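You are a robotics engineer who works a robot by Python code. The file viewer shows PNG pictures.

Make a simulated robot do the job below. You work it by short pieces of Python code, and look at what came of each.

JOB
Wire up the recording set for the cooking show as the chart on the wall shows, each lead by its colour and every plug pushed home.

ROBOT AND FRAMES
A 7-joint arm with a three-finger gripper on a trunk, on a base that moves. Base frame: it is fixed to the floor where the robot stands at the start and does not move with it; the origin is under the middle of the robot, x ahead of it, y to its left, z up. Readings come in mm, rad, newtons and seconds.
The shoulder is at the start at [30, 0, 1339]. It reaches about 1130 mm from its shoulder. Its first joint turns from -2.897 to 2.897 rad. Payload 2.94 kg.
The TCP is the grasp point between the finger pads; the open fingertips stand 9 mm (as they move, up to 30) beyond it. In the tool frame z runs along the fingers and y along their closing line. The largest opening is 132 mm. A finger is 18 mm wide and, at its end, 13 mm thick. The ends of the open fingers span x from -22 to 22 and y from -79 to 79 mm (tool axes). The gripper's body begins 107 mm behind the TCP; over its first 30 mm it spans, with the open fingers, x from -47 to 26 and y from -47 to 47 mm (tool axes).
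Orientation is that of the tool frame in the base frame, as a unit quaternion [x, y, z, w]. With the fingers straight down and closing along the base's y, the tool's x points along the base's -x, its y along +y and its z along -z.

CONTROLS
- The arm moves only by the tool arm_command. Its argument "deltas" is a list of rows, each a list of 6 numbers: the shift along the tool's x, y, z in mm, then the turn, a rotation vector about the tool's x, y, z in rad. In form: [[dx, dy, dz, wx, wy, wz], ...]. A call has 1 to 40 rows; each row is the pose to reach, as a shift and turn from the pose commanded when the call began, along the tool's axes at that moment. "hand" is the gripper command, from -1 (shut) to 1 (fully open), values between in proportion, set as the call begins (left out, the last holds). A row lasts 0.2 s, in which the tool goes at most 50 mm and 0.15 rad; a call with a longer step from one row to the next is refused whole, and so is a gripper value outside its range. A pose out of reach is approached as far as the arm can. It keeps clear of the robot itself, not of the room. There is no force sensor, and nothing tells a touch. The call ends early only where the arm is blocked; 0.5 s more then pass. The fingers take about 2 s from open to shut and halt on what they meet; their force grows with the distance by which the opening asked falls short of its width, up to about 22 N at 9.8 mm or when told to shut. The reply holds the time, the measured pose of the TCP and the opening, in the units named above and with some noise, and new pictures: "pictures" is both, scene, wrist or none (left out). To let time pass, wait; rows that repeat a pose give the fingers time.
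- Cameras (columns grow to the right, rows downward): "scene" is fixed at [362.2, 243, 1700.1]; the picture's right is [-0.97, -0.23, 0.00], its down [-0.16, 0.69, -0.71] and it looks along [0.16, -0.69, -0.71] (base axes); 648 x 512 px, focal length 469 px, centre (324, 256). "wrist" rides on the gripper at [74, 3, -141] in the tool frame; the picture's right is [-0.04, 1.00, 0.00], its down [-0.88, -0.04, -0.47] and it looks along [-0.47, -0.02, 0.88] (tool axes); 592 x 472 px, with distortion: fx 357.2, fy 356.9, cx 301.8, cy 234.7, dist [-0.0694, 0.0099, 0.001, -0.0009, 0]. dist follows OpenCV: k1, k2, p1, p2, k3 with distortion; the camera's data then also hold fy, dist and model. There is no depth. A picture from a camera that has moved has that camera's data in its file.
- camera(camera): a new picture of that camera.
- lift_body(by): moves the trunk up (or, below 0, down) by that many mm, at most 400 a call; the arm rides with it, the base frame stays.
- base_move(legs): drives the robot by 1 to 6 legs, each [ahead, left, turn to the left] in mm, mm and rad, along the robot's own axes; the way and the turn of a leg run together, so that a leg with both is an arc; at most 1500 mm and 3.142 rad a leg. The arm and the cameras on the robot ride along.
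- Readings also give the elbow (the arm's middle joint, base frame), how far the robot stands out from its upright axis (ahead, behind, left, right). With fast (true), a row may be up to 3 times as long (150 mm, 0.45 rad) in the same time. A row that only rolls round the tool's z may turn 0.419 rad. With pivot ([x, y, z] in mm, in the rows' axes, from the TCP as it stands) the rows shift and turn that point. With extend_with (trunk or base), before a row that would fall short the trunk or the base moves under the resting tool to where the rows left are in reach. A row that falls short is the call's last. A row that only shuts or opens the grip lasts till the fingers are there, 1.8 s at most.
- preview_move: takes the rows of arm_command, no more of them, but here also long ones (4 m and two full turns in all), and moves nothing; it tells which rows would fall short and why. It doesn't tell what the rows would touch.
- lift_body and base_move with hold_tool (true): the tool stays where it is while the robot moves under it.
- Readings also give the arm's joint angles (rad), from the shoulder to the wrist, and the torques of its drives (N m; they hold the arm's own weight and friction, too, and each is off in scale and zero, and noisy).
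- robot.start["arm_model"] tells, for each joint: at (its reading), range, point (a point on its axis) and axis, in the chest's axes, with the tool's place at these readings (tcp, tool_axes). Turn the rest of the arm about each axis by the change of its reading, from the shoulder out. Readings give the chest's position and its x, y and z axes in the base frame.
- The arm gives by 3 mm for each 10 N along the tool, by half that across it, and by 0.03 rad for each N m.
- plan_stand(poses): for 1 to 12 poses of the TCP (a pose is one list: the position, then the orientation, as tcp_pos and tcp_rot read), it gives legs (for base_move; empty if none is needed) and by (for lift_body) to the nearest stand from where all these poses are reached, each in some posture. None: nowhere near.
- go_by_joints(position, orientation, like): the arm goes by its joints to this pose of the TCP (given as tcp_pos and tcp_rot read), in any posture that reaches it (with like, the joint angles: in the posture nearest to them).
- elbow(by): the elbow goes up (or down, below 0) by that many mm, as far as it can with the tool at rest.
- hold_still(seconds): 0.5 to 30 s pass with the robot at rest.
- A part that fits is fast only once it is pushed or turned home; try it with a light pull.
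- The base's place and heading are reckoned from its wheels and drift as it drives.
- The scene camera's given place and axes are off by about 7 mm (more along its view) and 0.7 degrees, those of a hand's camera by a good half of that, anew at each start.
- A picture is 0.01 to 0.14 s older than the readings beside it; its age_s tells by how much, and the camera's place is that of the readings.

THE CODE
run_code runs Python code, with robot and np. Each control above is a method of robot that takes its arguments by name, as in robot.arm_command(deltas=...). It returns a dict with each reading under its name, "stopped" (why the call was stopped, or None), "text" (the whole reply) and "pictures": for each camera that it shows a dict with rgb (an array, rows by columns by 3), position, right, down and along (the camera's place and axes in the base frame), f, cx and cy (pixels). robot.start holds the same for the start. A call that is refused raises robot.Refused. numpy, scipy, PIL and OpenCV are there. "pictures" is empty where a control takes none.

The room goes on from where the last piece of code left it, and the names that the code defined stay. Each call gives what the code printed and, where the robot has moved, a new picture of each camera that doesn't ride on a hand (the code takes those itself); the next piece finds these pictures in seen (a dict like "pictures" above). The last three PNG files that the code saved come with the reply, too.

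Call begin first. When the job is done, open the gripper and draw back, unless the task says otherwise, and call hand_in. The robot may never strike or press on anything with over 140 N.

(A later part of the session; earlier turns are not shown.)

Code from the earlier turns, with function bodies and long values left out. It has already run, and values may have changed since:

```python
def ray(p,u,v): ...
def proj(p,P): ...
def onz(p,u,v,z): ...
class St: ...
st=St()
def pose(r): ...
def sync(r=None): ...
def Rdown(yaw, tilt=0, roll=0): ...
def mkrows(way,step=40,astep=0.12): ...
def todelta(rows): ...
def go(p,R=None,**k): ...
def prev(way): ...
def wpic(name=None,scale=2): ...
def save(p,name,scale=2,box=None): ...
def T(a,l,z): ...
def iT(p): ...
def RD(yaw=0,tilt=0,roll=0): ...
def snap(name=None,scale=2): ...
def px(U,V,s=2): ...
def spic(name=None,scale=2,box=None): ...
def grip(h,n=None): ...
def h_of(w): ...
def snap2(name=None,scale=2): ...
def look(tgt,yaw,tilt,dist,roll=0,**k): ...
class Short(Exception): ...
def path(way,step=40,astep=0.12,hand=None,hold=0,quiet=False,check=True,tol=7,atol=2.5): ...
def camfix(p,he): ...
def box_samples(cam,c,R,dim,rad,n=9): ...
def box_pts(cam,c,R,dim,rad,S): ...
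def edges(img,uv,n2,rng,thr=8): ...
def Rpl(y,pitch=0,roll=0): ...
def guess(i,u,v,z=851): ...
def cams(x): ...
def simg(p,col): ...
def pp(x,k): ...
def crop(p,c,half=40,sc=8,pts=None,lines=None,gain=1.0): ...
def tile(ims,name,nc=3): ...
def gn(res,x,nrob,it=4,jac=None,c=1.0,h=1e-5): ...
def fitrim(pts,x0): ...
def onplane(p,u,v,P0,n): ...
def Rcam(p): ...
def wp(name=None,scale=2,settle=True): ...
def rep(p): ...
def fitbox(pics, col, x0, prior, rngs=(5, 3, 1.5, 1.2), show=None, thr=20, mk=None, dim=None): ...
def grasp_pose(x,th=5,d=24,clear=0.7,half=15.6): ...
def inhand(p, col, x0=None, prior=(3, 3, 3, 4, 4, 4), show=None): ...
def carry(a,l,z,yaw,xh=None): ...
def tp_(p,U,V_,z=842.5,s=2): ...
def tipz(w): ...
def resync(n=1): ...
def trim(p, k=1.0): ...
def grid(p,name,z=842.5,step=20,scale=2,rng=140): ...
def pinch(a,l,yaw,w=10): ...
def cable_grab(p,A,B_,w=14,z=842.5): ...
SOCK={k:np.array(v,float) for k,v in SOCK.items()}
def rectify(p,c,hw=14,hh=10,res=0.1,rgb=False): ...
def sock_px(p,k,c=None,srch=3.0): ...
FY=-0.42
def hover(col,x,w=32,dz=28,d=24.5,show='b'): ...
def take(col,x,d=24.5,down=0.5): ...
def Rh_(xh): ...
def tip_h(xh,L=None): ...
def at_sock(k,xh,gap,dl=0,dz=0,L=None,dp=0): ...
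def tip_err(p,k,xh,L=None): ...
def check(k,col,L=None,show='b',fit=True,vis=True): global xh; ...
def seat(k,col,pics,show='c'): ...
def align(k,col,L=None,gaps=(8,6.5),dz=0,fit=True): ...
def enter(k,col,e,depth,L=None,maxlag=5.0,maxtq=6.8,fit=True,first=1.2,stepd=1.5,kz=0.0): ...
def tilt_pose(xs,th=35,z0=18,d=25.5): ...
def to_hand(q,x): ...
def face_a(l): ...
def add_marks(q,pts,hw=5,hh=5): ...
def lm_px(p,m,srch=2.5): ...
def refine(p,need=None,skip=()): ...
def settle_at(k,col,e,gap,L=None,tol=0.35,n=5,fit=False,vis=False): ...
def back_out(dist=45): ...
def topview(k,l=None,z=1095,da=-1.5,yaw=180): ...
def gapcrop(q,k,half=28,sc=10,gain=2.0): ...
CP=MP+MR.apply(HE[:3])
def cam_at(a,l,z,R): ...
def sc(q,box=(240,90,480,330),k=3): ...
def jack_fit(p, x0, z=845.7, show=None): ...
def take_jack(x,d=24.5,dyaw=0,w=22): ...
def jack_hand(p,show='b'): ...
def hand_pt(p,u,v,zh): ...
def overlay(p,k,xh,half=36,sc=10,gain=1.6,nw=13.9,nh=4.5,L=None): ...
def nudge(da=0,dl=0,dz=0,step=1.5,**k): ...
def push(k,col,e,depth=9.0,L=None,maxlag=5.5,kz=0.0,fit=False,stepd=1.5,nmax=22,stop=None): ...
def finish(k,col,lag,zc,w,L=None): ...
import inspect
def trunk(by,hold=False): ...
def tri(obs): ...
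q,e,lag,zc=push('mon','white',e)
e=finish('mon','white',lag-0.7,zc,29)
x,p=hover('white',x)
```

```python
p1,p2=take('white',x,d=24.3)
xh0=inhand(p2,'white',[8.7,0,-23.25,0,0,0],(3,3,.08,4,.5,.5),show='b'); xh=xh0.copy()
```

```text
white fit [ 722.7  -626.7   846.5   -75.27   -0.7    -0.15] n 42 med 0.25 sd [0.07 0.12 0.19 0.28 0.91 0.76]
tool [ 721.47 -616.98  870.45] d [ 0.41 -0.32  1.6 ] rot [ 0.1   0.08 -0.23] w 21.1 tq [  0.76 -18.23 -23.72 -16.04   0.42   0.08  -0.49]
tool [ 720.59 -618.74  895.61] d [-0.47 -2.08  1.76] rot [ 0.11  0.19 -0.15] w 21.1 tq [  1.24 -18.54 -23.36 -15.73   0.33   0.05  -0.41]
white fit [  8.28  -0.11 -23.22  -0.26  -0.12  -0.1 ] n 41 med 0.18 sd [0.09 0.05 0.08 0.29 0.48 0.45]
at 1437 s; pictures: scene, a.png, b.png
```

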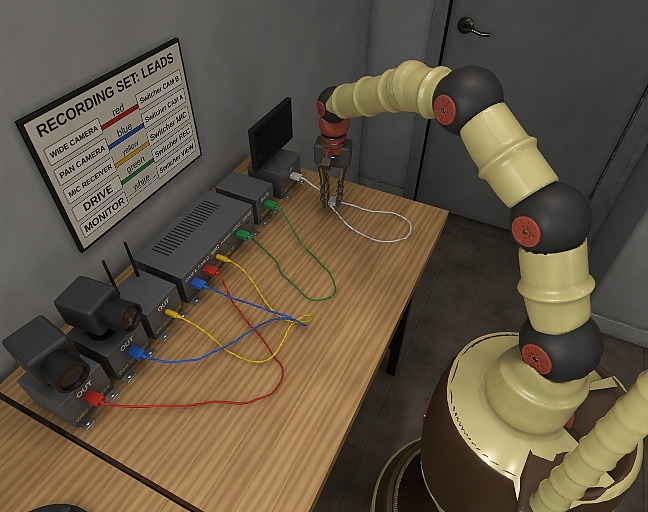

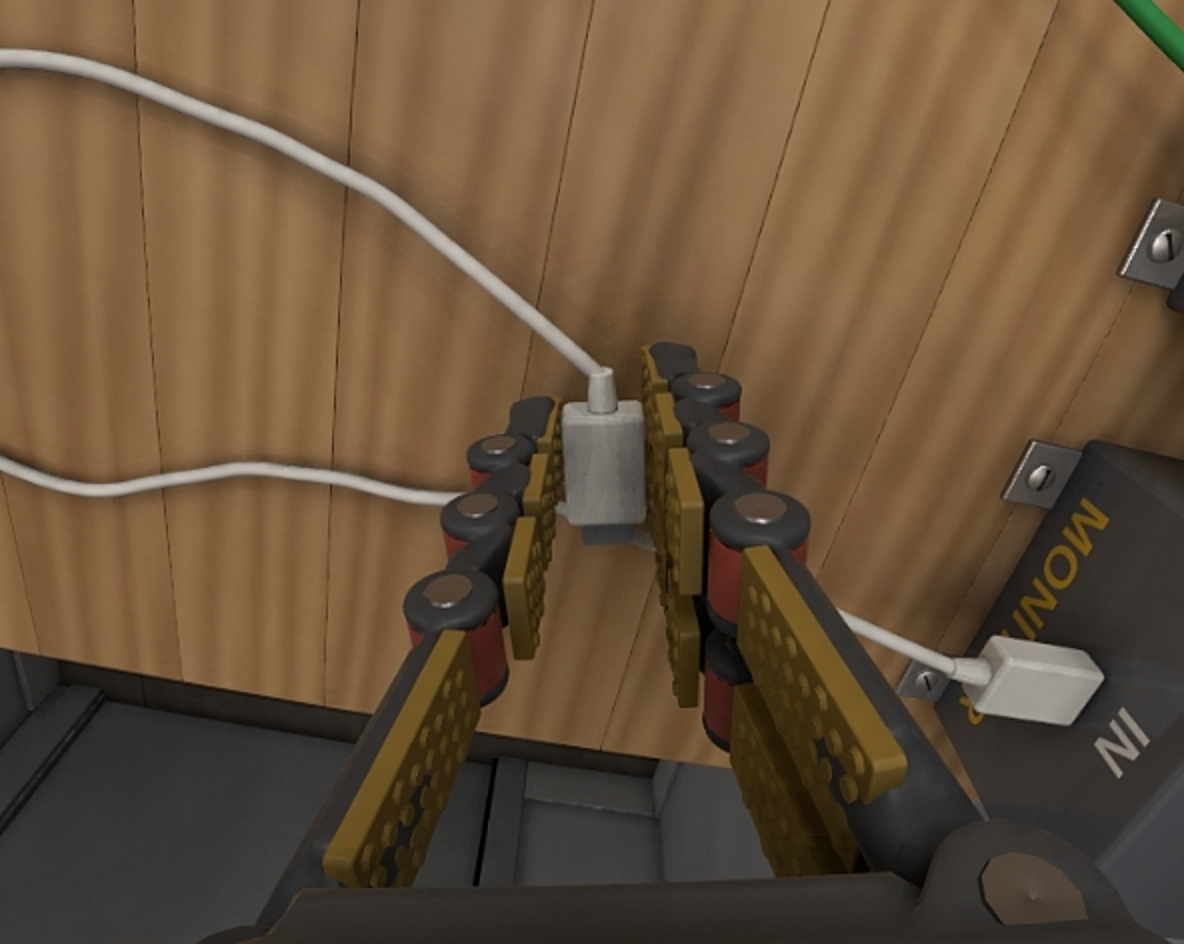

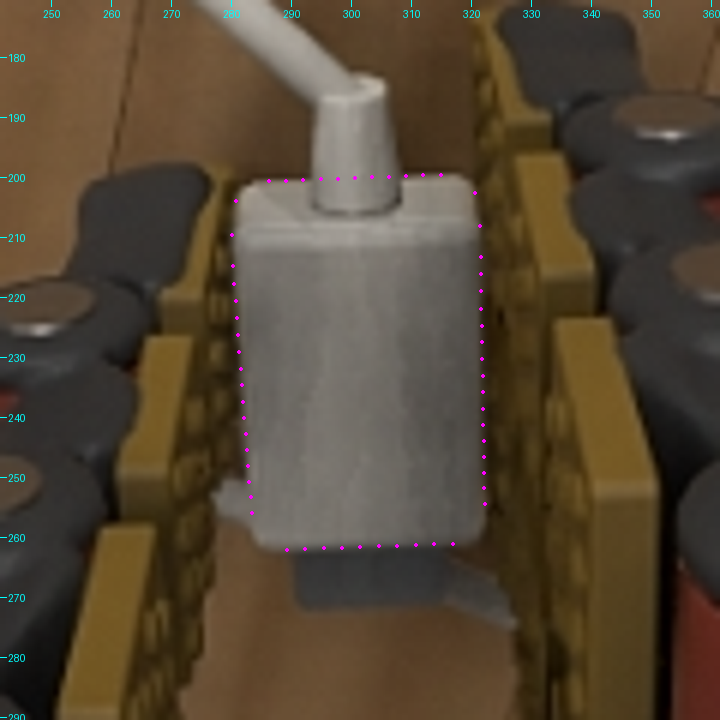

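```python
path([(T(715,-590,980),RD(-50)),(T(730,-500,1040),RD(-10)),(T(765,-430,1000),RD(0))],step=14,astep=0.1,quiet=True)
p=wp(); x1=inhand(p,'white',xh0,(1,1,.08,1,.4,.4)); xh=(x1+xh0)/2; xh[2]=-23.3; xh0=xh.copy()
tp,tR=at_sock('VIEW',xh,45); go(tp+[0,0,20],tR,step=12,quiet=True); go(*at_sock('VIEW',xh,25),step=6,quiet=True)
p=wp('a'); rep(p); q,e,ang=check('VIEW','white',fit=False)
```

```text
white fit [  7.84   0.01 -23.19  -0.46  -0.08  -0.22] n 30 med 0.24 sd [0.65 0.05 0.08 0.32 0.4  0.38]
tool [ 815.69 -424.36  913.02] d [0.49 0.27 0.21] rot [ 0.    0.03 -0.17] w 21.1 tq [  0.91 -19.48 -23.63 -16.9    0.49   0.15  -0.48]
  tip [-25.37  -0.96   0.18] raw [-24.53   0.17   0.19] ang [-0.24  0.05  0.  ] xh [  8.06  -0.05 -23.3   -0.36] ['phones', 'VIEW', 'm5', 'm10', 'm12'] w 21.1 tq [0.27 0.2 ]
at 1448 s; pictures: scene, a.png, b.png
```

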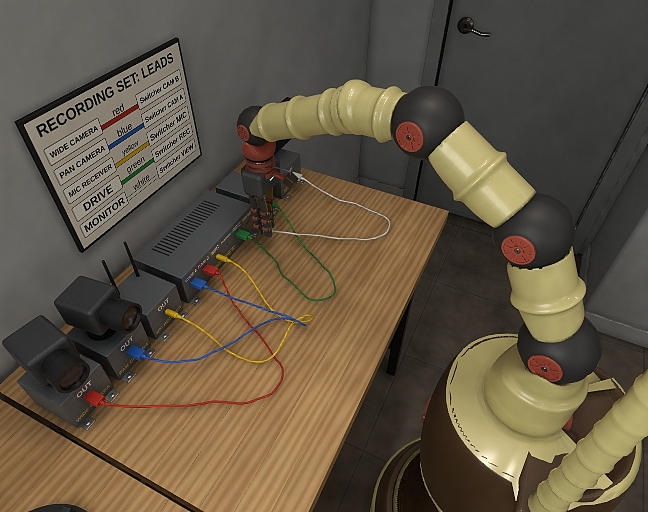

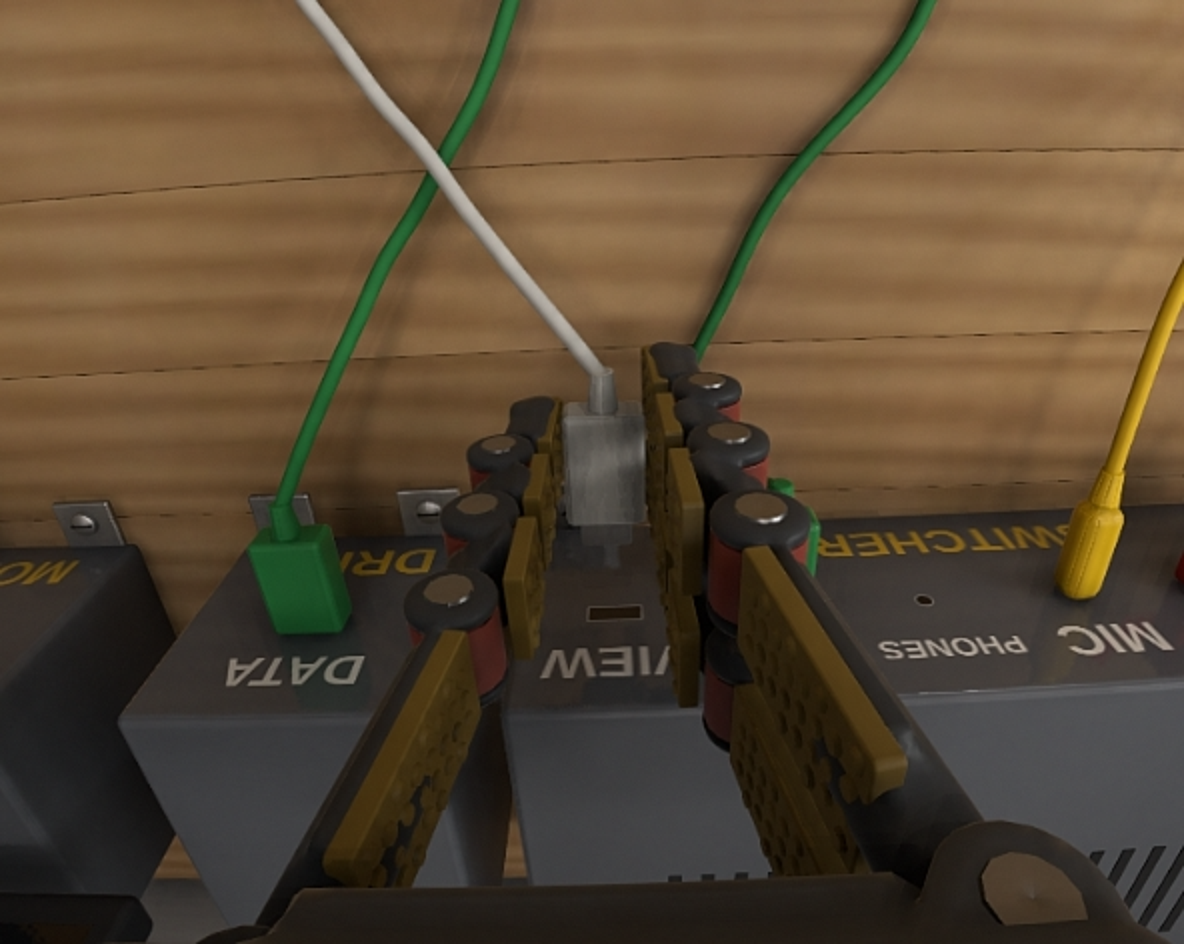

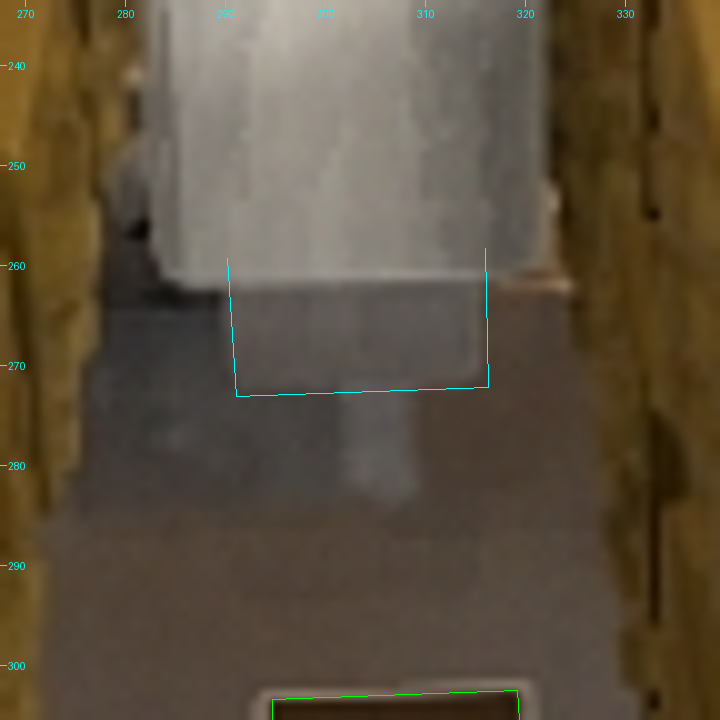

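```python
xh[0]=8.27
q,e=settle_at('VIEW','white',e,7.5,vis=True)
q,e=settle_at('VIEW','white',e,2.5); overlay(q,'VIEW',xh).save('c.png')
if max(abs(e[1]),abs(e[2]))<0.55: q,e,lag,zc=push('VIEW','white',e)
```

```text
tip [-7.27  0.06  1.3 ] raw [-7.39  0.96  2.51] ang [-0.23  0.03  0.02] xh [  8.27  -0.05 -23.3   -0.36] ['phones', 'VIEW', 'm5', 'm10', 'm12'] w 21.1 tq [0.43 0.17]
  tip [-7.57  0.15 -0.  ] raw [-6.75 -0.12  0.39] ang [-0.22 -0.01 -0.01] xh [  8.27  -0.05 -23.3   -0.36] ['phones', 'VIEW', 'm5', 'm10', 'm12'] w 21.1 tq [0.47 0.08]
  tip [-2.42 -0.63  0.3 ] raw [-1.98 -0.14  0.49] ang [-0.24  0.04 -0.01] xh [  8.27  -0.05 -23.3   -0.36] ['phones', 'm5', 'm10', 'm12'] w 21.1 tq [0.41 0.23]
  tip [-2.41 -0.65  0.24] raw [-2.   -0.14  0.47] ang [-0.25  0.05 -0.02] xh [  8.27  -0.05 -23.3   -0.36] ['phones', 'm5', 'm10', 'm12'] w 21.1 tq [0.43 0.18]
  tip [-2.15  0.82 -0.69] raw [-1.47  1.31 -1.08] ang [-0.25  0.02 -0.04] xh [  8.27  -0.05 -23.3   -0.36] ['phones', 'm5', 'm10', 'm12'] w 21.1 tq [0.42 0.19]
  tip [-1.91 -0.04 -0.26] raw [-1.26  0.74 -0.37] ang [-0.26  0.07 -0.02] xh [  8.27  -0.05 -23.3   -0.36] ['phones', 'm5', 'm10', 'm12'] w 21.1 tq [0.48 0.17]
  tip [-1.09  0.23 -0.05] raw [-0.55 -1.13 -0.84] ang [-0.22  0.05  0.02] xh [  8.27  -0.05 -23.3   -0.36] ['phones', 'm5', 'm12'] w 21.1 tq [0.44 0.15]
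    lag 0.68
  tip [-0.22  0.22  0.27] raw [0.12 0.17 0.54] ang [-0.27  0.12 -0.06] xh [  8.27  -0.05 -23.3   -0.36] ['phones', 'm5', 'm10', 'm12'] w 21.1 tq [ 0.44 -0.3 ]
    lag 1.31
  tip [ 0.94 -0.1   0.25] raw [1.52 0.14 0.72] ang [-0.2   0.07  0.04] xh [  8.27  -0.05 -23.3   -0.36] ['phones', 'm5', 'm10', 'm12'] w 21.1 tq [ 0.63 -1.04]
    lag 1.65
  tip [ 1.58 -0.03  0.26] raw [ 2.43 -0.17 -0.14] ang [-0.29  0.22  0.01] xh [  8.27  -0.05 -23.3   -0.36] ['phones', 'm5', 'm12'] w 21.1 tq [ 0.72 -1.92]
    lag 2.5
  tip [ 2.36 -0.01  0.1 ] raw [ 2.84  1.03 -0.81] ang [-0.27  0.3   0.01] xh [  8.27  -0.05 -23.3   -0.36] ['phones', 'm5', 'm12'] w 21.1 tq [ 0.81 -2.19]
    lag 3.22
  tip [ 3.1  -0.06  0.17] raw [ 3.42 -0.14  0.29] ang [-0.18  0.52  0.12] xh [  8.27  -0.05 -23.3   -0.36] ['phones', 'm5', 'm12'] w 21.1 tq [ 0.71 -3.31]
    lag 3.99
  tip [ 3.7  -0.1   0.23] raw [4.13 0.05 0.34] ang [-0.18  0.49  0.06] xh [  8.27  -0.05 -23.3   -0.36] ['phones', 'm5', 'm12'] w 21.1 tq [ 0.83 -4.14]
    lag 4.88
  tip [ 6.41 -0.06  0.56] raw [8.29 0.6  0.44] ang [-0.28  0.42 -0.06] xh [  8.27  -0.05 -23.3   -0.36] ['phones', 'm12'] w 21.1 tq [ 0.9  -3.16]
    lag 3.67
  tip [ 7.61 -0.01  0.28] raw [ 7.56 -0.62  0.57] ang [-0.27  0.47  0.05] xh [  8.27  -0.05 -23.3   -0.36] ['phones', 'm5', 'm12'] w 21.1 tq [ 0.97 -3.41]
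    lag 3.97
  tip [ 8.05 -0.04  0.2 ] raw [ 9.44  0.53 -0.41] ang [-0.2   0.58  0.05] xh [  8.27  -0.05 -23.3   -0.36] ['phones', 'm5', 'm12'] w 21.1 tq [ 1.01 -4.28]
    lag 5.04
  tip [ 8.08 -0.04  0.21] raw [ 8.69 -0.11  0.87] ang [-0.23  0.87 -0.  ] xh [  8.27  -0.05 -23.3   -0.36] ['phones', 'm5', 'm12'] w 21.1 tq [ 1.25 -5.51]
    lag 6.51
bottomed
at 1466 s; pictures: scene, c.png, b.png
```

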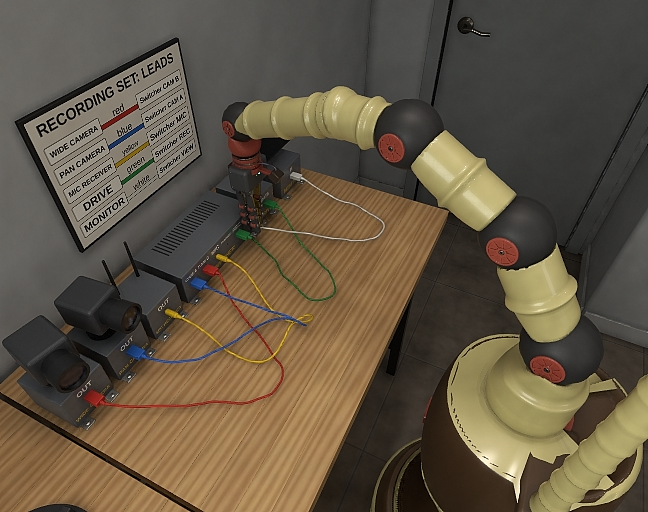

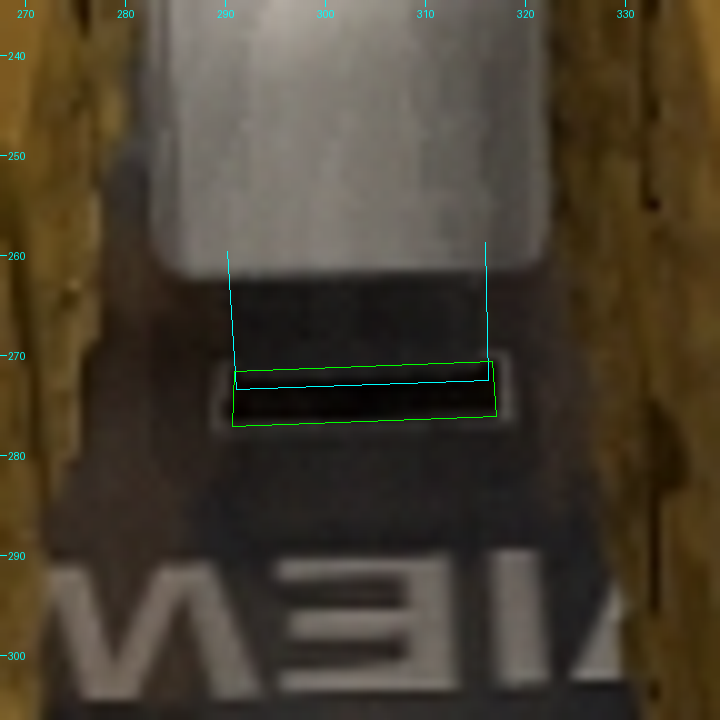

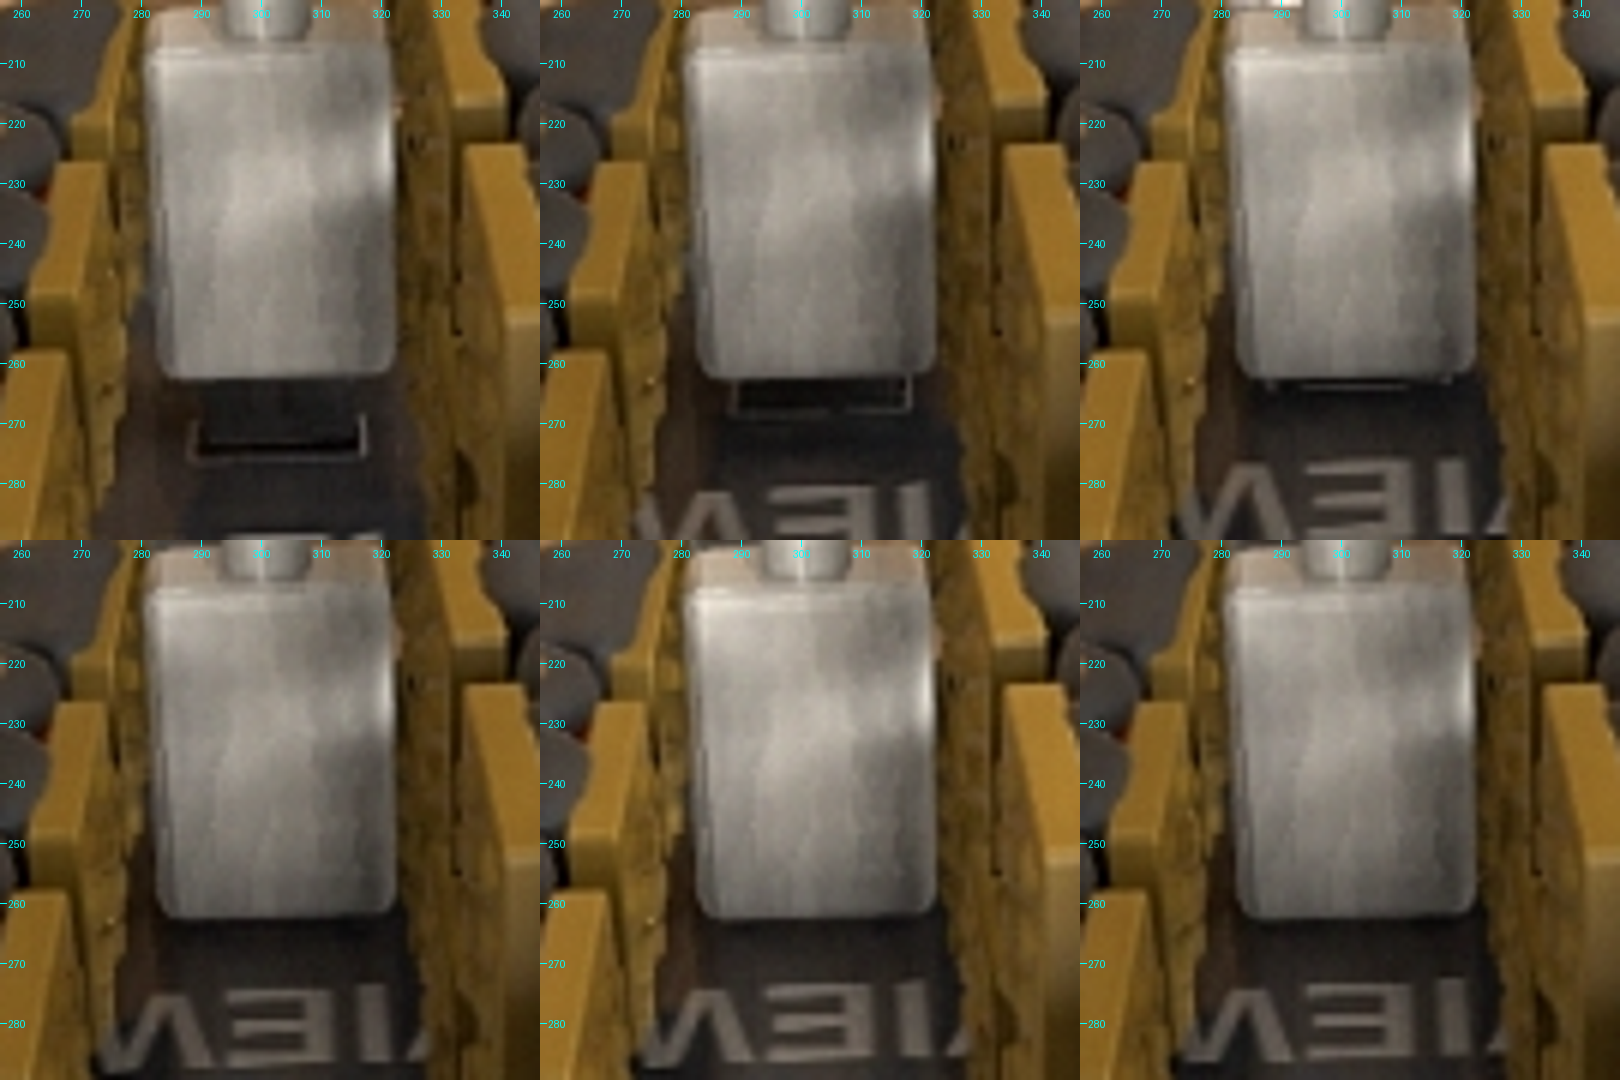

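```python
e=finish('VIEW','white',lag-1.2,zc,28)
p=wp('a'); seat('VIEW','white',[p])
go(st.p+T(-40,0,70),step=15,quiet=True); grip(h_of(20))
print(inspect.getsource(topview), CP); print(st.r['text'])
```

```text
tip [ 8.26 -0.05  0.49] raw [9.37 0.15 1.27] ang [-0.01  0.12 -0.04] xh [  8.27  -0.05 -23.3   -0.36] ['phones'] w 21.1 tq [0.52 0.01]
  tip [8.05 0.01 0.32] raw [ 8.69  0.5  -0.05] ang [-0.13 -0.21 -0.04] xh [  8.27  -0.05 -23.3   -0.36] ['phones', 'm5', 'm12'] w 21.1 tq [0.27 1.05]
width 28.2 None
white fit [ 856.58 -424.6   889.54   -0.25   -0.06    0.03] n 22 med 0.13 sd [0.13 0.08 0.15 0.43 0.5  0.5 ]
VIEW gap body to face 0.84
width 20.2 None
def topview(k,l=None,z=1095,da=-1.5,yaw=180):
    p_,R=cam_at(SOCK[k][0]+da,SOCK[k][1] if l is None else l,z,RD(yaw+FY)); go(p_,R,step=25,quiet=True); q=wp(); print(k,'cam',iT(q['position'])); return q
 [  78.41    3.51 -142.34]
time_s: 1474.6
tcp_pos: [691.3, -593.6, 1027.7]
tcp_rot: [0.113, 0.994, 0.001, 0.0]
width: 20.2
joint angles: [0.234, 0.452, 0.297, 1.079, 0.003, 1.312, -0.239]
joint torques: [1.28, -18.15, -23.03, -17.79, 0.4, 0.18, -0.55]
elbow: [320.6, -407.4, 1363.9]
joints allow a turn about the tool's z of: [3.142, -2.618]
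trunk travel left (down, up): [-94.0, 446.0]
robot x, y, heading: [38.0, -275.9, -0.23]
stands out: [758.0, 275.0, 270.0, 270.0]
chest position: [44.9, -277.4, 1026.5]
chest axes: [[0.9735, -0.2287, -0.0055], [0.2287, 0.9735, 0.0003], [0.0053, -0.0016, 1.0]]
at 1475 s; pictures: scene, a.png, c.png
```

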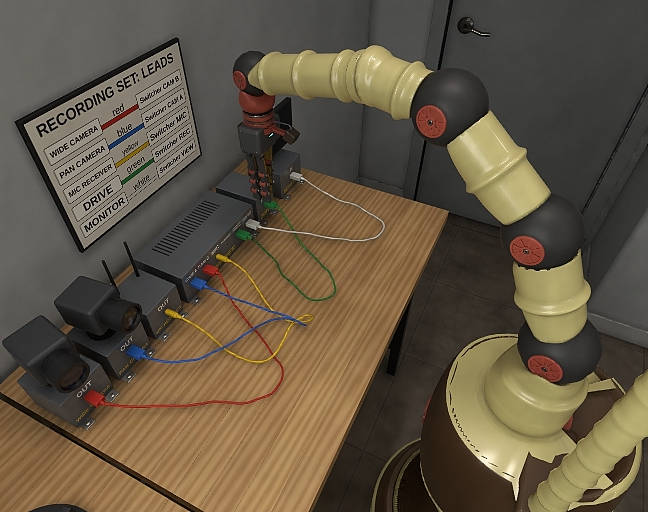

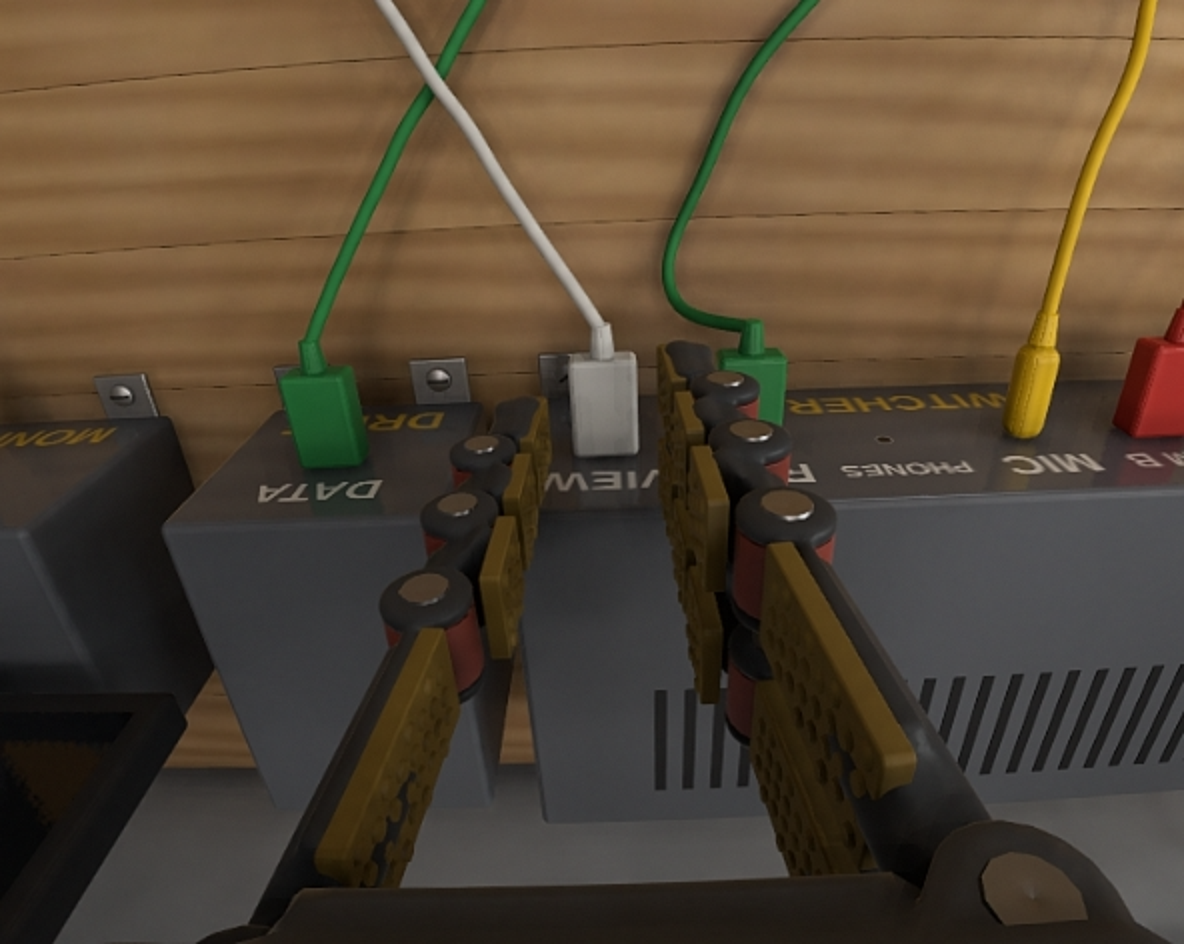

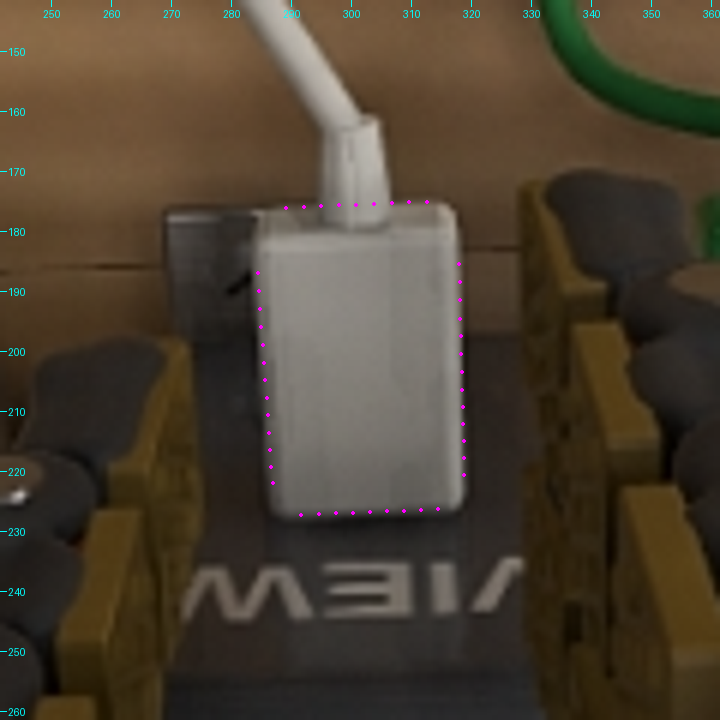

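```python
path([(T(790,-425,1030),RD(-80)),(T(795,-400,1030),RD(-160))],step=25,astep=0.14)
TV={}
for k in ['VIEW','REC','drive']:
    TV[k]=topview(k,z=1095,da=-2,yaw=-160)
save(TV['VIEW'],'a')
tile([gapcrop(TV[k],k,gain=1.5) for k in ['VIEW','REC','drive']],'b')
```

```text
at [ 794.3  -402.02 1031.  ] err [-0.7  -2.02  1.  ] rot [ 0.01 -0.23 -0.38] w 20.2 q [0.21 0.4  0.31 1.14 0.01 1.28 2.58]
VIEW cam [ 871.15 -426.41 1095.53]
REC cam [ 872.54 -378.1  1096.83]
drive cam [ 870.63 -516.79 1095.73]
at 1485 s; pictures: scene, a.png, b.png
```

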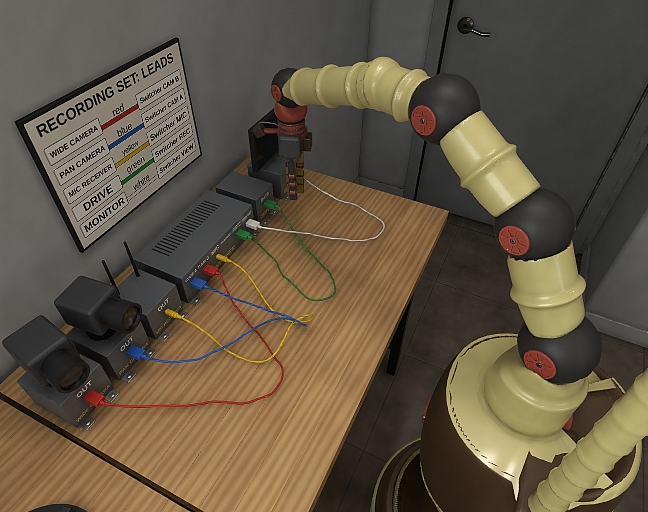

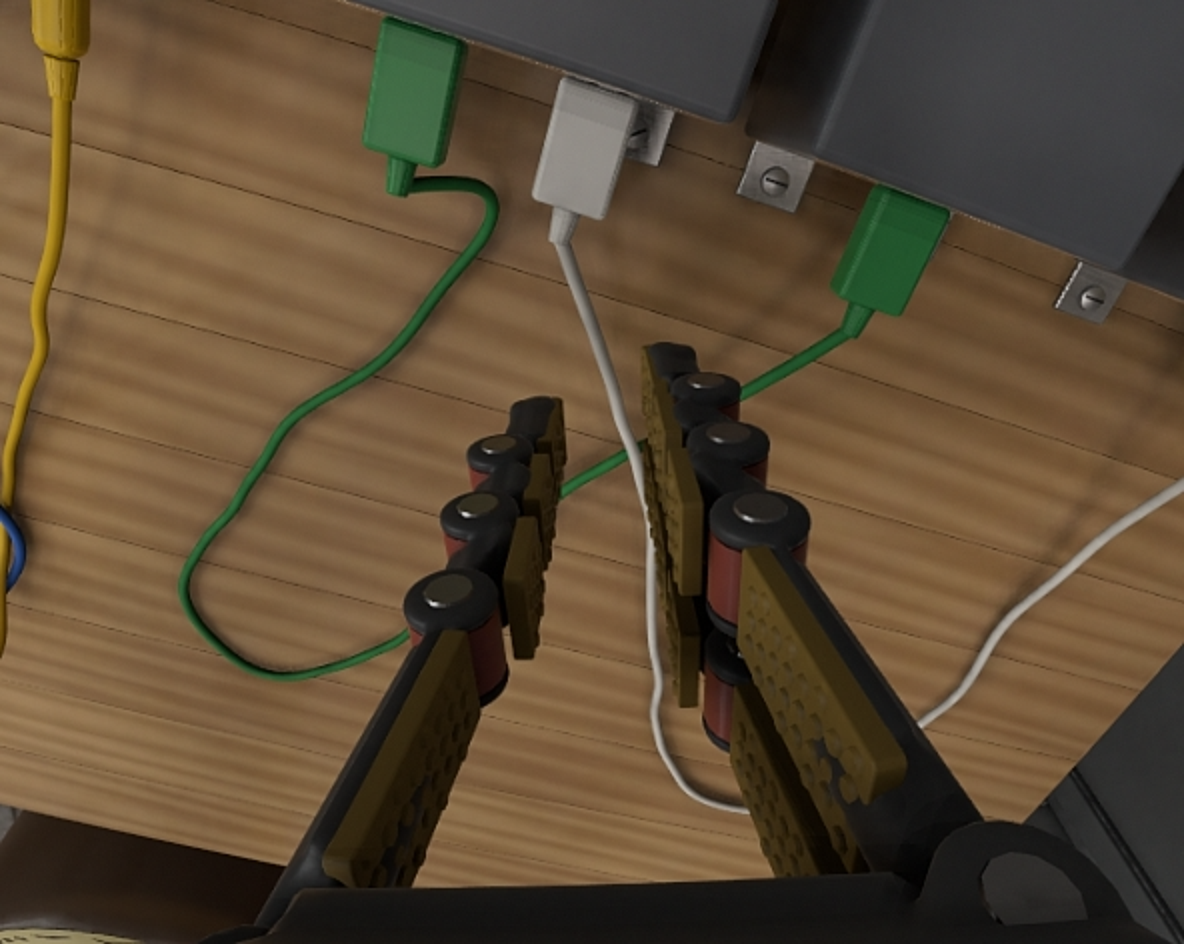

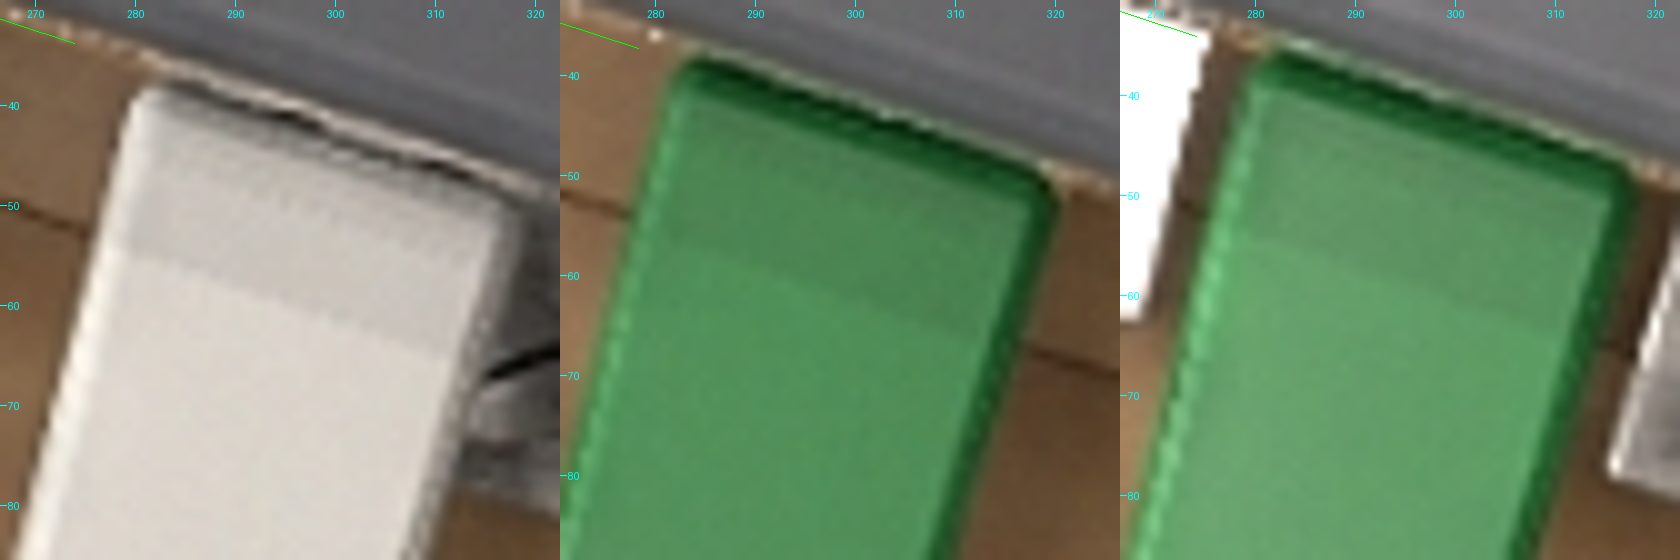

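```python
def tail(q,k):
    # distance of the body's tail edge from the face line, from a brightness/colour profile along the plug's top
    from scipy.ndimage import map_coordinates
    ts=np.arange(-38,4,0.1); prof=[]
    for y in (-8,-7,-6,6,7,8):
        uv=proj(q,[T(*SOCK[k])+Rpl(FY).apply([t,y,4.8]) for t in ts])
        prof.append(np.stack([map_coordinates(q['rgb'][...,c].astype(float),[uv[:,1],uv[:,0]],order=1) for c in range(3)],1))
    P=np.mean(prof,0); g=np.linalg.norm(np.gradient(P,axis=0),axis=1); m=ts<-27
    w=g[m]; i=np.argmax(w); s=slice(max(i-6,0),i+7); return round(float(np.sum(ts[m][s]*w[s]**2)/np.sum(w[s]**2)),2)
for kk in ['VIEW','REC']: print(kk,{k:tail(TV[kk],k) for k in ['REC','VIEW','drive']})
TV['mon']=topview('mon',z=1135,da=-5,yaw=-150); print('mon',{k:tail(TV['mon'],k) for k in ['mon']}); save(TV['mon'],'a')
go(T(780,-450,1010),RD(-160),step=25,quiet=True)
TV['MIC']=topview('MIC',z=1095,da=-2,yaw=-160)
TV['camA']=topview('camA',z=1095,da=-2,yaw=-160)
print({k:tail(TV['MIC'],k) for k in ['camB','REC','VIEW']},{k:tail(TV['camA'],k) for k in ['camA','camB']})
tile([gapcrop(TV[k],k,gain=1.5) for k in ['mon','MIC','camA']],'b'); save(TV['MIC'],'c')
```

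```text
VIEW {'REC': -34.59, 'VIEW': -31.67, 'drive': -31.63}
REC {'REC': -31.47, 'VIEW': -31.39, 'drive': -31.24}
mon cam [ 866.39 -660.72 1134.74]
mon {'mon': -30.9}
MIC cam [ 873.56 -286.86 1097.04]
camA cam [ 873.6  -194.83 1096.85]
{'camB': -30.84, 'REC': -30.74, 'VIEW': -30.8} {'camA': -31.3, 'camB': -31.18}
at 1494 s; pictures: scene, a.png, b.png, c.png
```

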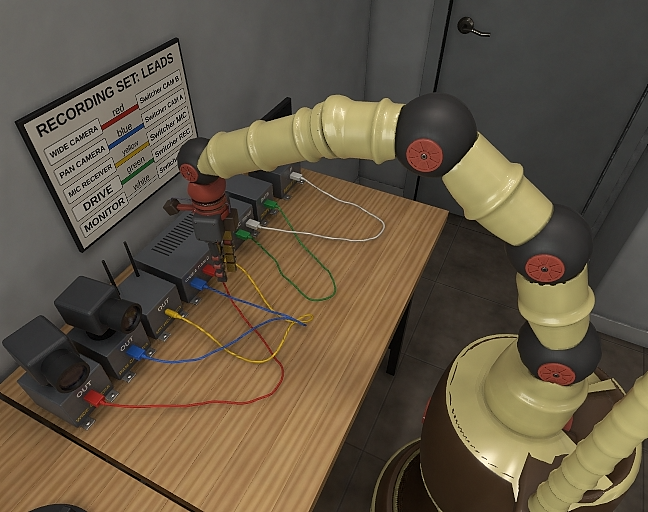

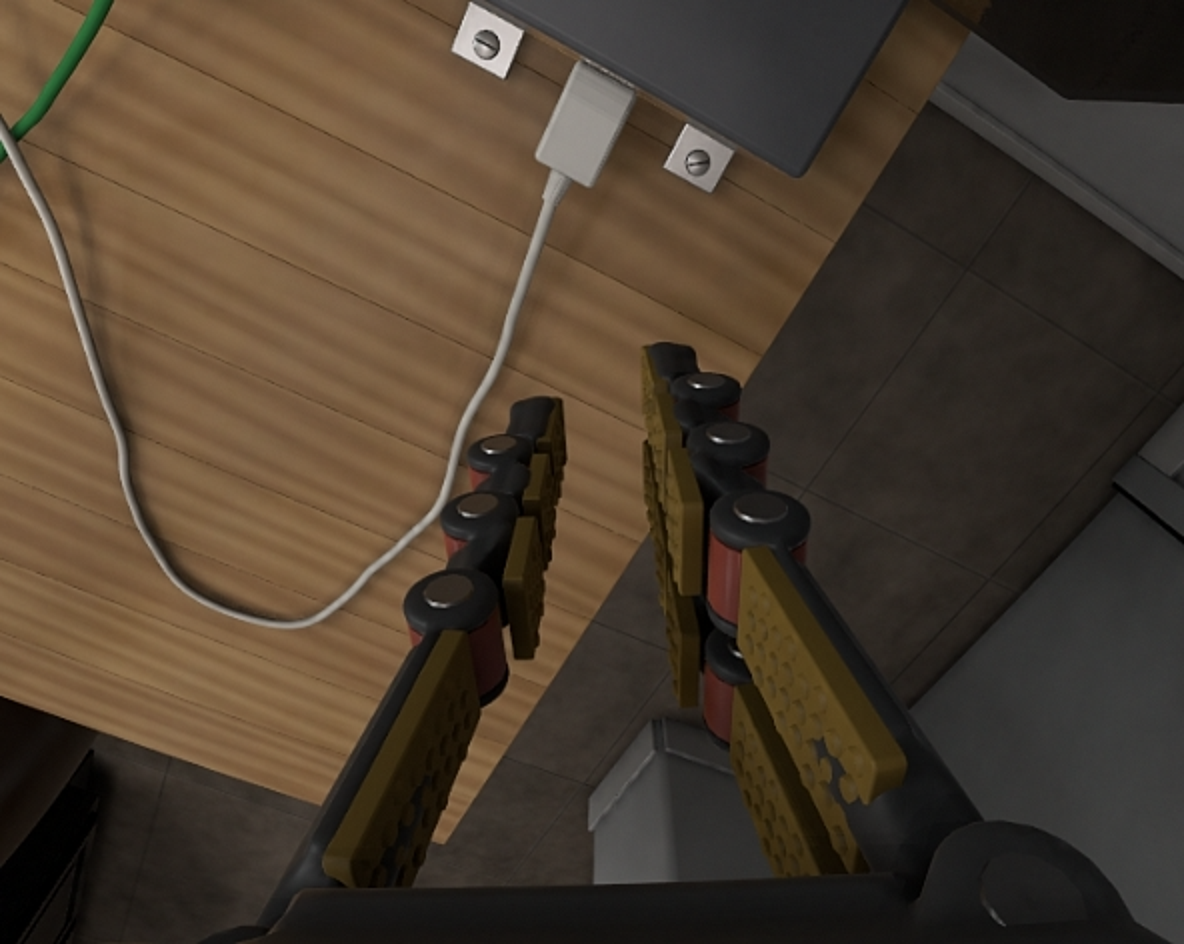

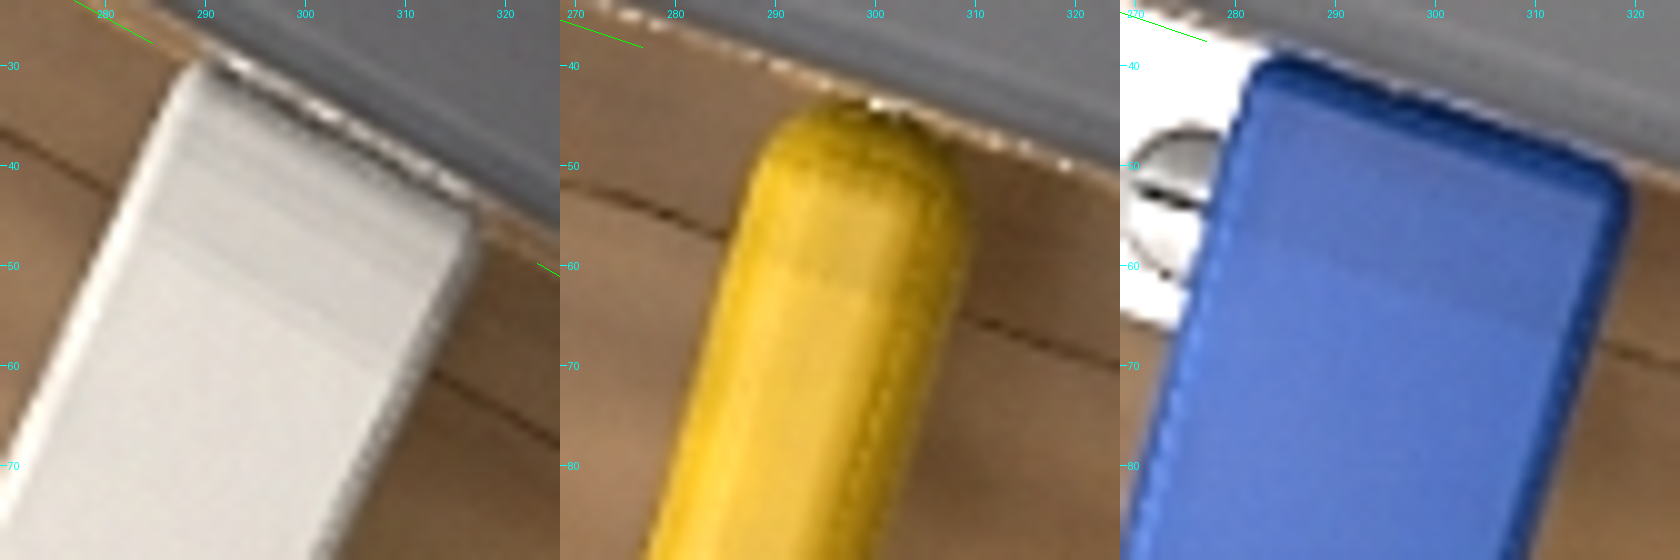

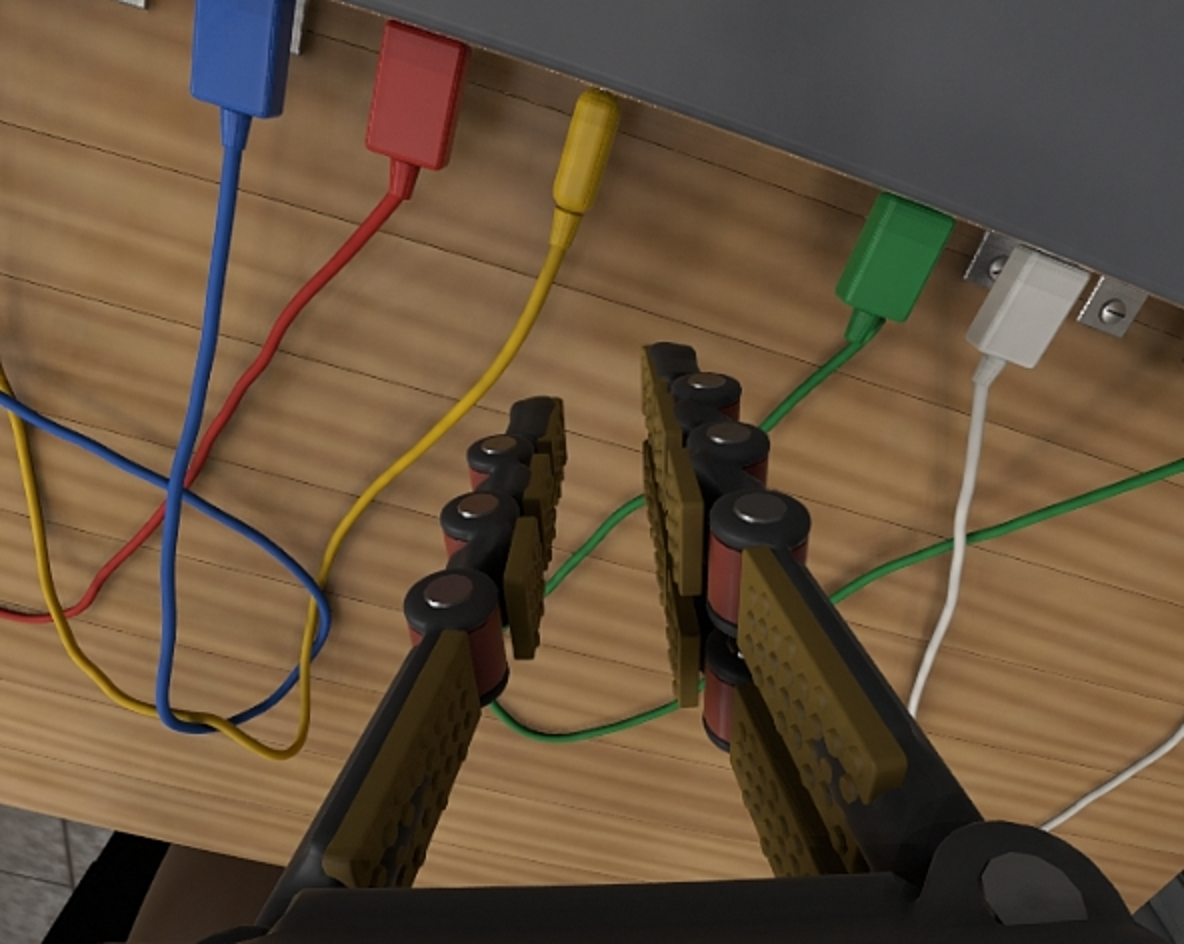

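```python
go(T(750,-220,1040),RD(-160),step=25,quiet=True)
path([(T(740,-220,1050),RD(-80)),(T(740,-200,1050),RD(0)),(T(740,-180,1050),RD(80)),(T(745,-160,1050),RD(165))],step=25,astep=0.14)
TV['mic']=topview('mic',l=-110,z=1125,da=-3,yaw=165); save(TV['mic'],'c')
go(T(750,-120,1020),step=20,quiet=True); go(T(750,45,1020),step=25,quiet=True)
TV['pan']=topview('pan',l=68,z=1140,da=-4,yaw=175); save(TV['pan'],'a')
print({k:tail(TV['pan'],k) for k in ['pan','wide']})
tile([gapcrop(TV['mic'],'mic',gain=1.5),gapcrop(TV['pan'],'pan',gain=2),gapcrop(TV['pan'],'wide',gain=2)],'b')
```

```text
Traceback (most recent call last):
  File "code155", line 2, in <module>
    path([(T(740,-220,1050),RD(-80)),(T(740,-200,1050),RD(0)),(T(740,-180,1050),RD(80)),(T(745,-160,1050),RD(165))],step=25,astep=0.14)
    ~~~~^^^^^^^^^^^^^^^^^^^^^^^^^^^^^^^^^^^^^^^^^^^^^^^^^^^^^^^^^^^^^^^^^^^^^^^^^^^^^^^^^^^^^^^^^^^^^^^^^^^^^^^^^^^^^^^^^^^^^^^^^^^^^^^
  File "code15", line 12, in path
    if 'every row is in reach' not in t: raise Short('preview: '+t)
                                         ^^^^^^^^^^^^^^^^^^^^^^^^^^
Short: preview: would fall short: row 23, 24, 25, 26, 27, 28, 29, 30, 31, 32, 33, 34, 35, 36, 37, 38, 39, 40 (row 23: joint 7 at its end (1 is at the shoulder); short by 2.0 mm and 2.95 rad; another posture of the arm reaches the last pose; with extend_with the robot looks for a place from which the rows are in reach)
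at 1495 s; pictures: scene
```

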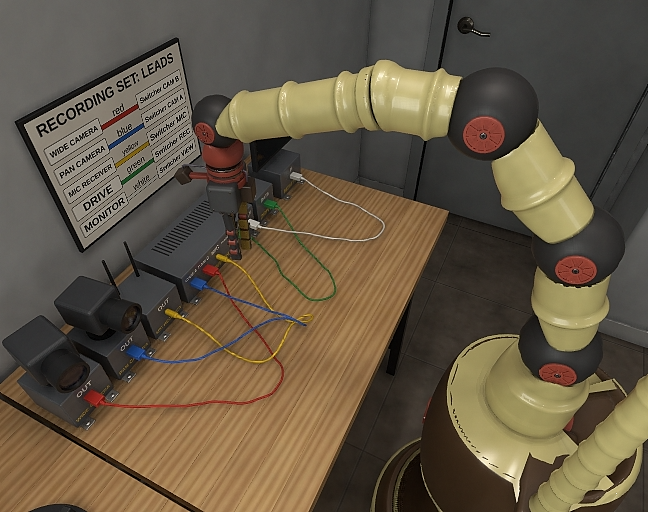

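```python
for P,yw in [((740,-220,1050),-80),((740,-200,1050),0),((740,-180,1050),80),((745,-160,1050),165)]:
    go(T(*P),RD(yw),step=25,astep=0.14,quiet=True)
TV['mic']=topview('mic',l=-110,z=1125,da=-3,yaw=165); save(TV['mic'],'c')
go(T(750,-120,1020),step=20,quiet=True); go(T(750,45,1020),step=25,quiet=True)
TV['pan']=topview('pan',l=68,z=1140,da=-4,yaw=175); save(TV['pan'],'a')
print({k:tail(TV['pan'],k) for k in ['pan','wide']})
tile([gapcrop(TV['mic'],'mic',gain=1.5),gapcrop(TV['pan'],'pan',gain=2),gapcrop(TV['pan'],'wide',gain=2)],'b')
```

```text
mic cam [ 872.42 -109.51 1124.65]
pan cam [ 874.22   68.35 1139.95]
{'pan': -31.76, 'wide': -31.61}
at 1514 s; pictures: scene, c.png, a.png, b.png
```

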